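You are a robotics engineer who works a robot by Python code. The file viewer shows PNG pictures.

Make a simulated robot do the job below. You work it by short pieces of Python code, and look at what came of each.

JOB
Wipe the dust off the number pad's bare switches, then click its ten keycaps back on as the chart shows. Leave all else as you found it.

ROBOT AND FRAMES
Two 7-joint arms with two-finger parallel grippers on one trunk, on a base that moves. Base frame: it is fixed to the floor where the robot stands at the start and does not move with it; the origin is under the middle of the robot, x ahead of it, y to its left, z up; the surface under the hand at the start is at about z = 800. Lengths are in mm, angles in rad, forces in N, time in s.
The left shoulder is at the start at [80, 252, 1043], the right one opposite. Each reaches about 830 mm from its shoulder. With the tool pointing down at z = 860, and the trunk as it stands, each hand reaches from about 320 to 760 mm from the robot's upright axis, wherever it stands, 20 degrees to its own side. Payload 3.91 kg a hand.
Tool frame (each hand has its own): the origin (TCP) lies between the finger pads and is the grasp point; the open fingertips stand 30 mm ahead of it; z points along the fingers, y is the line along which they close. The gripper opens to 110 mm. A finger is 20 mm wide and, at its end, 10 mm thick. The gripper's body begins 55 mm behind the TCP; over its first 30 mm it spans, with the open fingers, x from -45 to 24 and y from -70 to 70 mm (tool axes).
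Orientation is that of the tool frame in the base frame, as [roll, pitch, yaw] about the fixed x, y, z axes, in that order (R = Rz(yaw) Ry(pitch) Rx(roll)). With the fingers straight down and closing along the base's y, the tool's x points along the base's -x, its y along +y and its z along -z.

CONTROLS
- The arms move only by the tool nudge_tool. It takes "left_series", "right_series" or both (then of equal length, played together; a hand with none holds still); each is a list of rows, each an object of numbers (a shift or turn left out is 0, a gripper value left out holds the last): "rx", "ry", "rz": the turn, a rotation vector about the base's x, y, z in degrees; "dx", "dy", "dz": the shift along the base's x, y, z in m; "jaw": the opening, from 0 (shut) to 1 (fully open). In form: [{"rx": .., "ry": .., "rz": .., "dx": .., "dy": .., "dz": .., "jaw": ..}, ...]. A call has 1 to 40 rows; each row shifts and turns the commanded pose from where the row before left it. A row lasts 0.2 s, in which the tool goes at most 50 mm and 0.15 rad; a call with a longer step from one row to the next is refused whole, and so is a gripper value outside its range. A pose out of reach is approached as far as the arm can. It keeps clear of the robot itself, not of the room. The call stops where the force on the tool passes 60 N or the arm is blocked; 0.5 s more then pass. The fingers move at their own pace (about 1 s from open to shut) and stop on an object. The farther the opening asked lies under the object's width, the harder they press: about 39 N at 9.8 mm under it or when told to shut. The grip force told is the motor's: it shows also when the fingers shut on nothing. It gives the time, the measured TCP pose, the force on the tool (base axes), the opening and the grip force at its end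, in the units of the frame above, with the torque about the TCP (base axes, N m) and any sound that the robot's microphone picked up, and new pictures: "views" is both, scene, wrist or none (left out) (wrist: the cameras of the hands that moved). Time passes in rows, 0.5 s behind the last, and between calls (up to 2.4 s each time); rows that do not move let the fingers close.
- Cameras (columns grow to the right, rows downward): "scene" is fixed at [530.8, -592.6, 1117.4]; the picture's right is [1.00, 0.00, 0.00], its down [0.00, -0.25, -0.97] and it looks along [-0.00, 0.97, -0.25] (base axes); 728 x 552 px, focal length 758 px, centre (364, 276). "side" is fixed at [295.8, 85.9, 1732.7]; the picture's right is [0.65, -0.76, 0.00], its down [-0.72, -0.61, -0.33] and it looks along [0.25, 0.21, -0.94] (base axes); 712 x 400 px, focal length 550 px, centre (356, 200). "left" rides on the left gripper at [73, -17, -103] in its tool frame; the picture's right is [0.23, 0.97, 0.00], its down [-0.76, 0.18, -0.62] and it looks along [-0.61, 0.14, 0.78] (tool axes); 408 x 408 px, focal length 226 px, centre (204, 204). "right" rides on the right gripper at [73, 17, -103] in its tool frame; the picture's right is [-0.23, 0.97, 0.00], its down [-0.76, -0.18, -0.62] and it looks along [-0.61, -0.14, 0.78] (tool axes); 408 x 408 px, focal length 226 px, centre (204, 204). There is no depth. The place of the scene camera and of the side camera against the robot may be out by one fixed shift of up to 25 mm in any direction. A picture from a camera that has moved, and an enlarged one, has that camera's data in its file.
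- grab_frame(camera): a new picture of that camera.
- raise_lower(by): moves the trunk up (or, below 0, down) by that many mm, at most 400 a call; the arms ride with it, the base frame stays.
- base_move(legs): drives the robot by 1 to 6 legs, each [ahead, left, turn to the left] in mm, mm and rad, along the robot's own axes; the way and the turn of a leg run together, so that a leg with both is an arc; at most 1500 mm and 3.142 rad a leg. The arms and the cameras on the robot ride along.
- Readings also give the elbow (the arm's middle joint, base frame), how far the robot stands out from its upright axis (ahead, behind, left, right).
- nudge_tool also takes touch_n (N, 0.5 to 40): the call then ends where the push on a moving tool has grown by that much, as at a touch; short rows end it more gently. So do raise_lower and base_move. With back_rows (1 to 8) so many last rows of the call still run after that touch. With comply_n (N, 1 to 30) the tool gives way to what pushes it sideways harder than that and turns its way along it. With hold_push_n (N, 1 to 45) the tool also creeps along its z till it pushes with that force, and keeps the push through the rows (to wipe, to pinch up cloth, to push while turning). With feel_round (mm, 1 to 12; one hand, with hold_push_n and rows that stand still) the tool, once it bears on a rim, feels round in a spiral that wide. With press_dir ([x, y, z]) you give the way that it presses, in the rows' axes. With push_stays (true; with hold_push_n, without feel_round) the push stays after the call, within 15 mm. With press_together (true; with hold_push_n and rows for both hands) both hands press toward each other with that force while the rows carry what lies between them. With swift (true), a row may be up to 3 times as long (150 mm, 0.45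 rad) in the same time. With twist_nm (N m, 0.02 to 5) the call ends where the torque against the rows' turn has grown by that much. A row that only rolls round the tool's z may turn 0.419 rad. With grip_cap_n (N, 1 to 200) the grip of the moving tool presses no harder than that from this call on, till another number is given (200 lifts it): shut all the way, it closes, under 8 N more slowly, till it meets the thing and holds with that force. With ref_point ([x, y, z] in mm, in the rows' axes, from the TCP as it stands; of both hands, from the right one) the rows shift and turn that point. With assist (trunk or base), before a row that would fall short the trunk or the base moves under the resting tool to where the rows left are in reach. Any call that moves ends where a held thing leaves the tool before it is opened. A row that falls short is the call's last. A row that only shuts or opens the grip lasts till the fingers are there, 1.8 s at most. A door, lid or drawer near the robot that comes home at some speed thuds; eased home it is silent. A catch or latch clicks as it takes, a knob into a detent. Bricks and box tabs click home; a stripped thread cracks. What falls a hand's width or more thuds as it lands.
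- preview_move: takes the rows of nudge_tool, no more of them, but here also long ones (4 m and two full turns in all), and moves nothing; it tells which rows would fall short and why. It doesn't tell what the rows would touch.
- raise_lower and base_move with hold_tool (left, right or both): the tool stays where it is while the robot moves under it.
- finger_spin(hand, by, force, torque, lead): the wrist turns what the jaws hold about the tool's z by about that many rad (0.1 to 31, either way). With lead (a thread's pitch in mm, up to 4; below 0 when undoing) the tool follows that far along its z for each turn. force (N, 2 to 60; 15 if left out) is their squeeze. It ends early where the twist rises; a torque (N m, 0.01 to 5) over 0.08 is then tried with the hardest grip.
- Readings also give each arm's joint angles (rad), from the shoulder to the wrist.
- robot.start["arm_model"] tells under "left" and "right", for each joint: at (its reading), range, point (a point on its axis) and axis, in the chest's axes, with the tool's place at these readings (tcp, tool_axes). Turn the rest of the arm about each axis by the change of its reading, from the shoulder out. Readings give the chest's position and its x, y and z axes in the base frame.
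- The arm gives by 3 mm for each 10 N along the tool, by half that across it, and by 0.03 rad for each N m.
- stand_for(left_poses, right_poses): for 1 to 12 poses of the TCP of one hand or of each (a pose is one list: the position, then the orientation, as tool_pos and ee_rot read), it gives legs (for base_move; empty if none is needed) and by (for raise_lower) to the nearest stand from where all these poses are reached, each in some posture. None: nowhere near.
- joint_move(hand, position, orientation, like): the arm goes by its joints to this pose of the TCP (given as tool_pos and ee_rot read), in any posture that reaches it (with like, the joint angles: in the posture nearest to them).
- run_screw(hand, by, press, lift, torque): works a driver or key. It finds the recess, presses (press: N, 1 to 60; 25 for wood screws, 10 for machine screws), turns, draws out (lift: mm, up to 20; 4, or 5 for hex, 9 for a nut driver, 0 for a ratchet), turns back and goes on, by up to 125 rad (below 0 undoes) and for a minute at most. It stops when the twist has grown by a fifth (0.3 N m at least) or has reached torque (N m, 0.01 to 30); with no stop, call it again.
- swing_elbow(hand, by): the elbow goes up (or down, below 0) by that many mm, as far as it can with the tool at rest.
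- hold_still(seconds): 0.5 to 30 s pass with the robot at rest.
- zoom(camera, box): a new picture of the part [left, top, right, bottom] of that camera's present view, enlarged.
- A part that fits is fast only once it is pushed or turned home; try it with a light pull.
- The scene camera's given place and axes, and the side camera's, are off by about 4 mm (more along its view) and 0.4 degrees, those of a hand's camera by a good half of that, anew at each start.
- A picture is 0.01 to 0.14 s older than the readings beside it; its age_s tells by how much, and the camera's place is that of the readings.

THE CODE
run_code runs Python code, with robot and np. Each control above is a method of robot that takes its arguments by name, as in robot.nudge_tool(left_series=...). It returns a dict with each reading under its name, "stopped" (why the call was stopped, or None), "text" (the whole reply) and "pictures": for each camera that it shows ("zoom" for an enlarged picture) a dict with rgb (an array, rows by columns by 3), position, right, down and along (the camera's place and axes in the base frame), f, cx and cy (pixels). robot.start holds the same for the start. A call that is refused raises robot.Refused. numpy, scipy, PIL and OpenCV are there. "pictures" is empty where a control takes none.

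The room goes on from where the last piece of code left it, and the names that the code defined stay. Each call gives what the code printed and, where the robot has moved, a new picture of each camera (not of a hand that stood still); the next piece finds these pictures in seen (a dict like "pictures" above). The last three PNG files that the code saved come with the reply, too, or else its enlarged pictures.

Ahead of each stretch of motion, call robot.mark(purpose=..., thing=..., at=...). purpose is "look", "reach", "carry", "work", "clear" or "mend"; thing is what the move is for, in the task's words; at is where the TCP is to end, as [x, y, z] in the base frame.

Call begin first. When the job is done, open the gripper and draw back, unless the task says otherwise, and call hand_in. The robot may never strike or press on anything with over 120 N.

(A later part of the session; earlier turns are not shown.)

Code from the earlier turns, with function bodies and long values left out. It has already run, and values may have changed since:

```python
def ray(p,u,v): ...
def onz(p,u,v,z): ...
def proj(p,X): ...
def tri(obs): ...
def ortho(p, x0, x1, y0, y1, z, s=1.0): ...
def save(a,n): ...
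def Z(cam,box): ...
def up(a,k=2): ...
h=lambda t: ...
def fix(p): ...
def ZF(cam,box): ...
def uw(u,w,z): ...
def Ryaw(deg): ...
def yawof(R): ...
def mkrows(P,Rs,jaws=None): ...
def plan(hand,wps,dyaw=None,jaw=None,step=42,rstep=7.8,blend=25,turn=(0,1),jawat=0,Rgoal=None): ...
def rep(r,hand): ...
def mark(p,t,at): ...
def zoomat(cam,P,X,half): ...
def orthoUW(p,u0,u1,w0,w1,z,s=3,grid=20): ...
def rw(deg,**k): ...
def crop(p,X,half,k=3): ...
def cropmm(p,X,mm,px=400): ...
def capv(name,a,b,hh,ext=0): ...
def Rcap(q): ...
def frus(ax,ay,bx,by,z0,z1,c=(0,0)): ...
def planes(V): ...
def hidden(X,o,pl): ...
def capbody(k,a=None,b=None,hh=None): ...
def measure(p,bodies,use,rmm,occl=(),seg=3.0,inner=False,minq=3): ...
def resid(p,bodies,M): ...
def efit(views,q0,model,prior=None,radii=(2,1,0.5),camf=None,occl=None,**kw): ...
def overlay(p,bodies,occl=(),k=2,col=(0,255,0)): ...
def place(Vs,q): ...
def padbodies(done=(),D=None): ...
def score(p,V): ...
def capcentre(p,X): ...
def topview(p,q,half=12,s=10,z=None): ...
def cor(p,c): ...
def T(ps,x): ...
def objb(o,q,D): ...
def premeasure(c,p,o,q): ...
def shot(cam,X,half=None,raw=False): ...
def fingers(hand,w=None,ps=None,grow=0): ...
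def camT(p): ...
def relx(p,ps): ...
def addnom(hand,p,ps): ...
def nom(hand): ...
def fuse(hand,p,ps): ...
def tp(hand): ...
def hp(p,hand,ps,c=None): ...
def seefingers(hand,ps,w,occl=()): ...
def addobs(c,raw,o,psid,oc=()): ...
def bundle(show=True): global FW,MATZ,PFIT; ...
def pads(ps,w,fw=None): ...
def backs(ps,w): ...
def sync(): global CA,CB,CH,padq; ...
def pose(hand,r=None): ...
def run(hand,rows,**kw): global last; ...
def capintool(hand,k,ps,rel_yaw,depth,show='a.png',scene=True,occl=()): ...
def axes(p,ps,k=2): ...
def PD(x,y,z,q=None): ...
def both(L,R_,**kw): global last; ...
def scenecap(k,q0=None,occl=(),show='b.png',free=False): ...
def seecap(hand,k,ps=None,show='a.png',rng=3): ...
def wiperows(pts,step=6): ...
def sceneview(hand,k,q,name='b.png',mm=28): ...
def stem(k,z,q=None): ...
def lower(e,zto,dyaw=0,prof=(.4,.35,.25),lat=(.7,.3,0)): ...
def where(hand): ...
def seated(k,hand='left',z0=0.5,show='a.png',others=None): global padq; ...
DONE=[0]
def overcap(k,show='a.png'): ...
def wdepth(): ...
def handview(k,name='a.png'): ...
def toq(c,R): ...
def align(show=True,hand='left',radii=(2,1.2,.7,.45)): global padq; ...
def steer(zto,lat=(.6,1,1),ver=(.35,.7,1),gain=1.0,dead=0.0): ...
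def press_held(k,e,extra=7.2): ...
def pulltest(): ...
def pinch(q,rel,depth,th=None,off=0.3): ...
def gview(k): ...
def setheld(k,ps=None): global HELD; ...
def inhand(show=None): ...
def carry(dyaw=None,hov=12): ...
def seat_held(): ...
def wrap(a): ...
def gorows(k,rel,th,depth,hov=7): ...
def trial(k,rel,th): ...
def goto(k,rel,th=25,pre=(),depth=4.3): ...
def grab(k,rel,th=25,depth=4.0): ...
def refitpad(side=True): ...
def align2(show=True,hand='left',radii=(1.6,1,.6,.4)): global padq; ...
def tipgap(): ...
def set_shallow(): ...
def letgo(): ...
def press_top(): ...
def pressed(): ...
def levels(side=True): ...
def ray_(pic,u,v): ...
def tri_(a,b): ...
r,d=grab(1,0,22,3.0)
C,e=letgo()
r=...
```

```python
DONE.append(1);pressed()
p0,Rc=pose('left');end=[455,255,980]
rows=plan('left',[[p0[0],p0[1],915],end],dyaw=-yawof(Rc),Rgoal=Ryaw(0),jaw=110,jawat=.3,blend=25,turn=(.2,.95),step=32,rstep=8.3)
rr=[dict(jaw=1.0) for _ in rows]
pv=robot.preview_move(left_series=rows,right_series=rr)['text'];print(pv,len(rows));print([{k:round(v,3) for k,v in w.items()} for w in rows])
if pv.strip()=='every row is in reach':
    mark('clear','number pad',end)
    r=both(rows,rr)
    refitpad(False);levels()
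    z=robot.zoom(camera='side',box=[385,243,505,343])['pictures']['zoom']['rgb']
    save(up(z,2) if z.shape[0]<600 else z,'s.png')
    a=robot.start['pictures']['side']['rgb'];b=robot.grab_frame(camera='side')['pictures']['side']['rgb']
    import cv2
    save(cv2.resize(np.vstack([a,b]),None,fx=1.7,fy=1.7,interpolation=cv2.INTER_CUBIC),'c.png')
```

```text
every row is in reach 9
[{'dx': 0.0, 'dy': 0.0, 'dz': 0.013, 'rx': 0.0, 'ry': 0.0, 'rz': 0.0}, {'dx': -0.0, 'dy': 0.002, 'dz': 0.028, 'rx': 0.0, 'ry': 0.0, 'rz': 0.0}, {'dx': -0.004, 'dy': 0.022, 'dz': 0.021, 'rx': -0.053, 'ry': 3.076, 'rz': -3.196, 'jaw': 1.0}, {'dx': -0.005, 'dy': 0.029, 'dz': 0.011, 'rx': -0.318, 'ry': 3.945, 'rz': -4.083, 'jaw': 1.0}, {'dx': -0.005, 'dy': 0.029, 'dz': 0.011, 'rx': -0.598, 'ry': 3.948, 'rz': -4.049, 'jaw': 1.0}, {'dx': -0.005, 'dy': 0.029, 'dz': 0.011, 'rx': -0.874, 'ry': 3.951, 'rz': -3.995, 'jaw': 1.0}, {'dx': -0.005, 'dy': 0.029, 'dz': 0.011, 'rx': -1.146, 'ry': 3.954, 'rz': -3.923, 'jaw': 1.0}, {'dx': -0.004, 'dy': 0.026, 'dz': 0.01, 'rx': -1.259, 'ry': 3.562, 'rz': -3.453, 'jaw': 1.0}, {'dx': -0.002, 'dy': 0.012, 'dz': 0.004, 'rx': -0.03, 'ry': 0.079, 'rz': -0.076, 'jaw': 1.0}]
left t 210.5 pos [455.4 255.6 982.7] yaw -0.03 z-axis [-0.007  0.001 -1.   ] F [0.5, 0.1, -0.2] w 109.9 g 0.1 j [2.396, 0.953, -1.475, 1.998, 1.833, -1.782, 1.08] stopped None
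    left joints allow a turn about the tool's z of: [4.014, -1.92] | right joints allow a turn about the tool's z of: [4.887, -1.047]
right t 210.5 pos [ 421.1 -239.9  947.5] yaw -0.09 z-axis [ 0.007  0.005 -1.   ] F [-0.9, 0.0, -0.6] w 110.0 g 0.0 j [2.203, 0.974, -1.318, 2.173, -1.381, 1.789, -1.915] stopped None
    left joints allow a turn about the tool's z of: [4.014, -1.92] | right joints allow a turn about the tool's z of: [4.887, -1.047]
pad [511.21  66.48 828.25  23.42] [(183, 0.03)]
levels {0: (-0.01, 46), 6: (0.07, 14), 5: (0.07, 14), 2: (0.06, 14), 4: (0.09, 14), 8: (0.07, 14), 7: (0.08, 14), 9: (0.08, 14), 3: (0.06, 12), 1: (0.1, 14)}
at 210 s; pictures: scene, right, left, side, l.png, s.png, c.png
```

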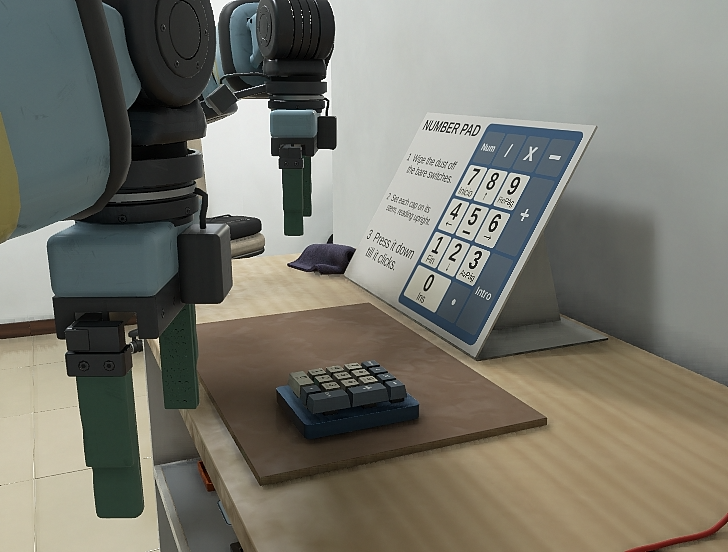

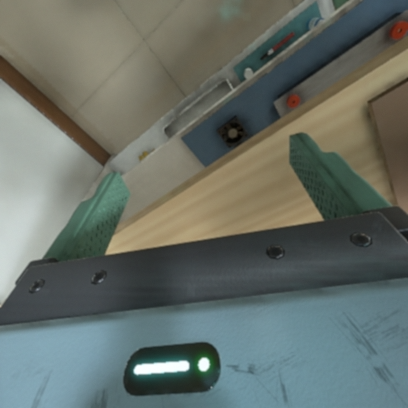

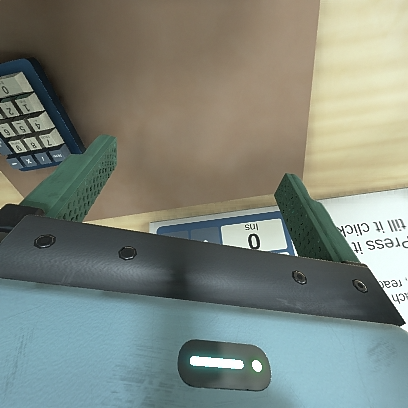

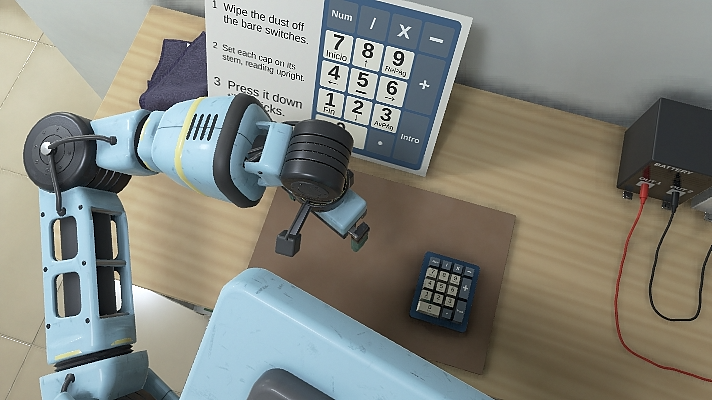

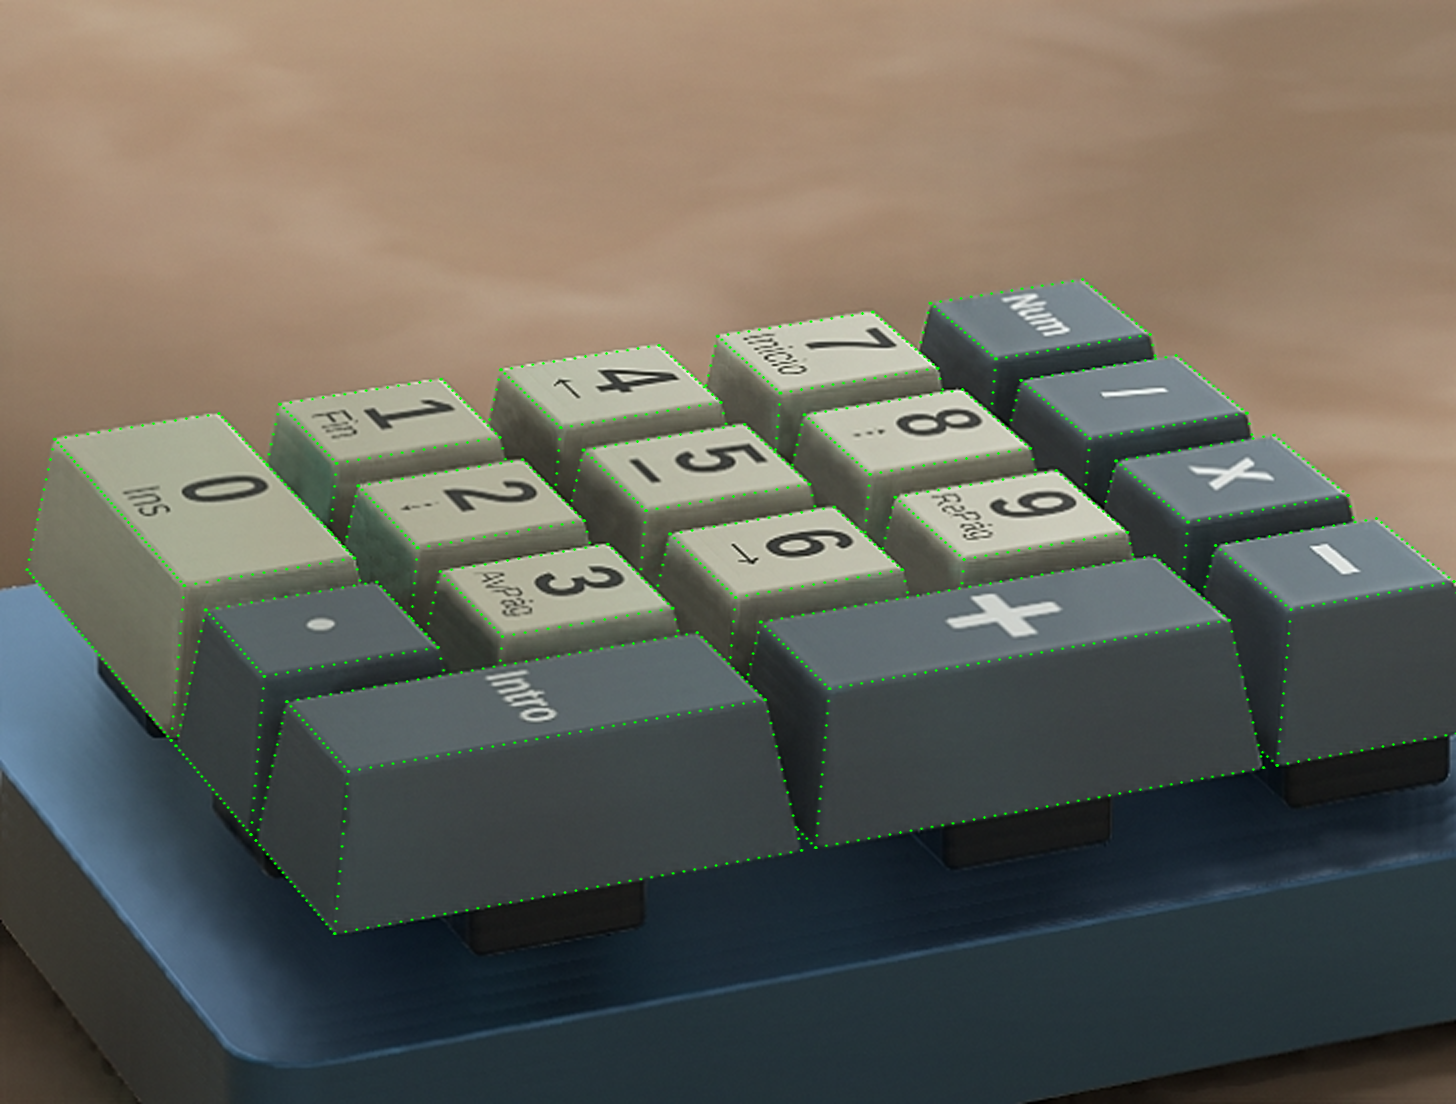

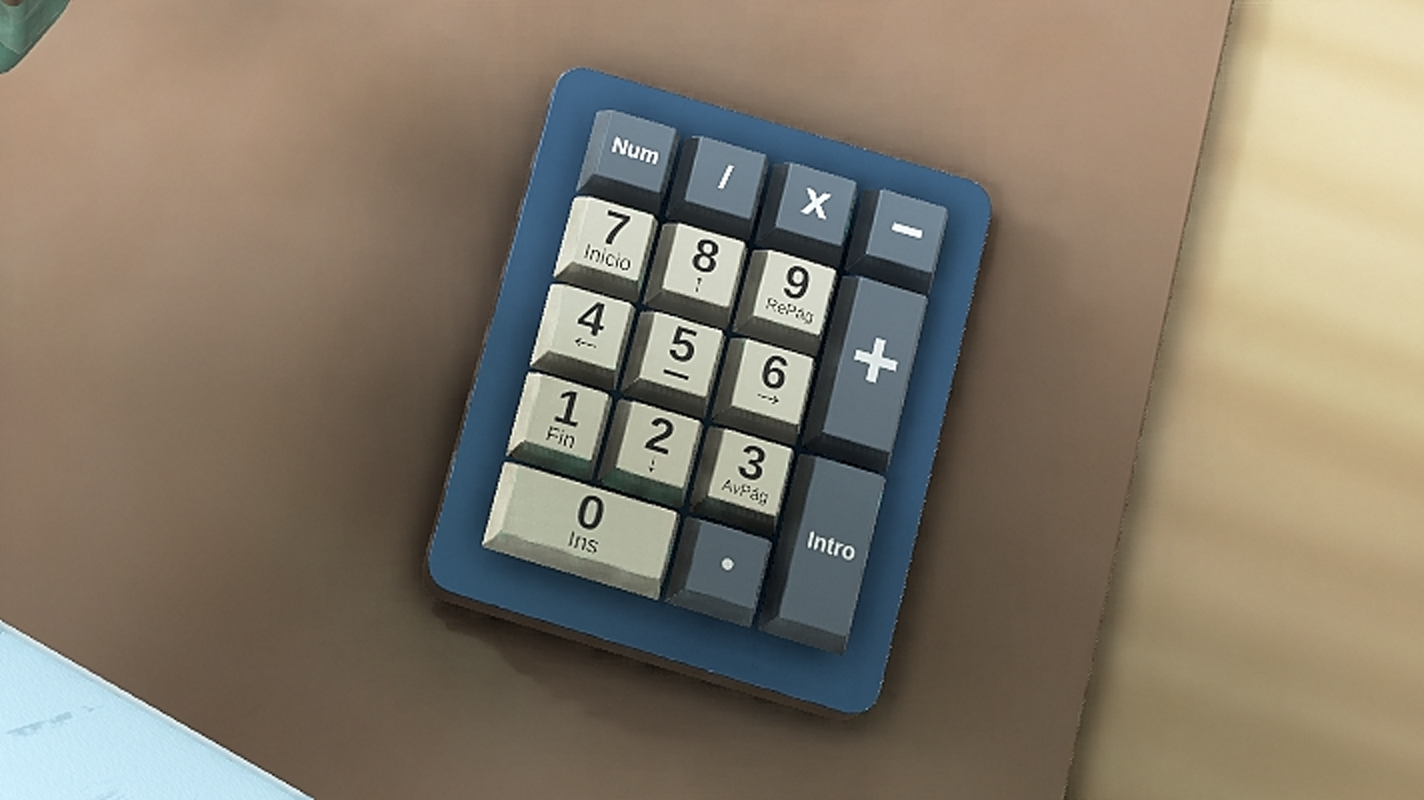

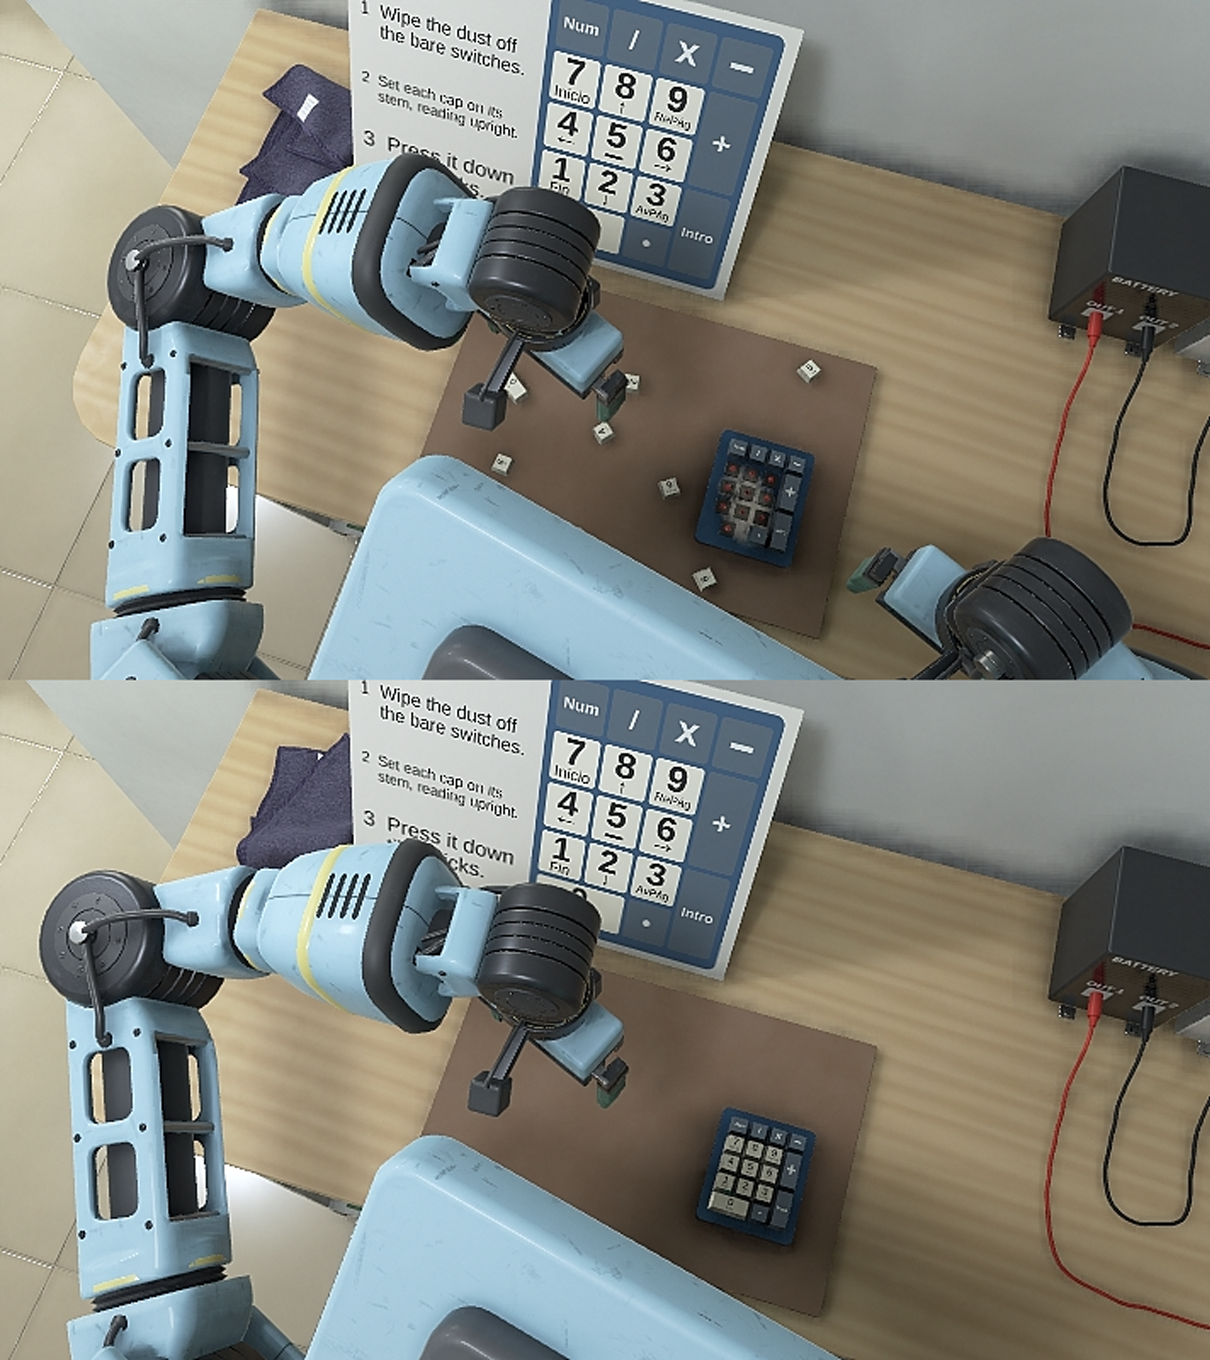

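Request:
hand_in()

```text
Handed in.
```

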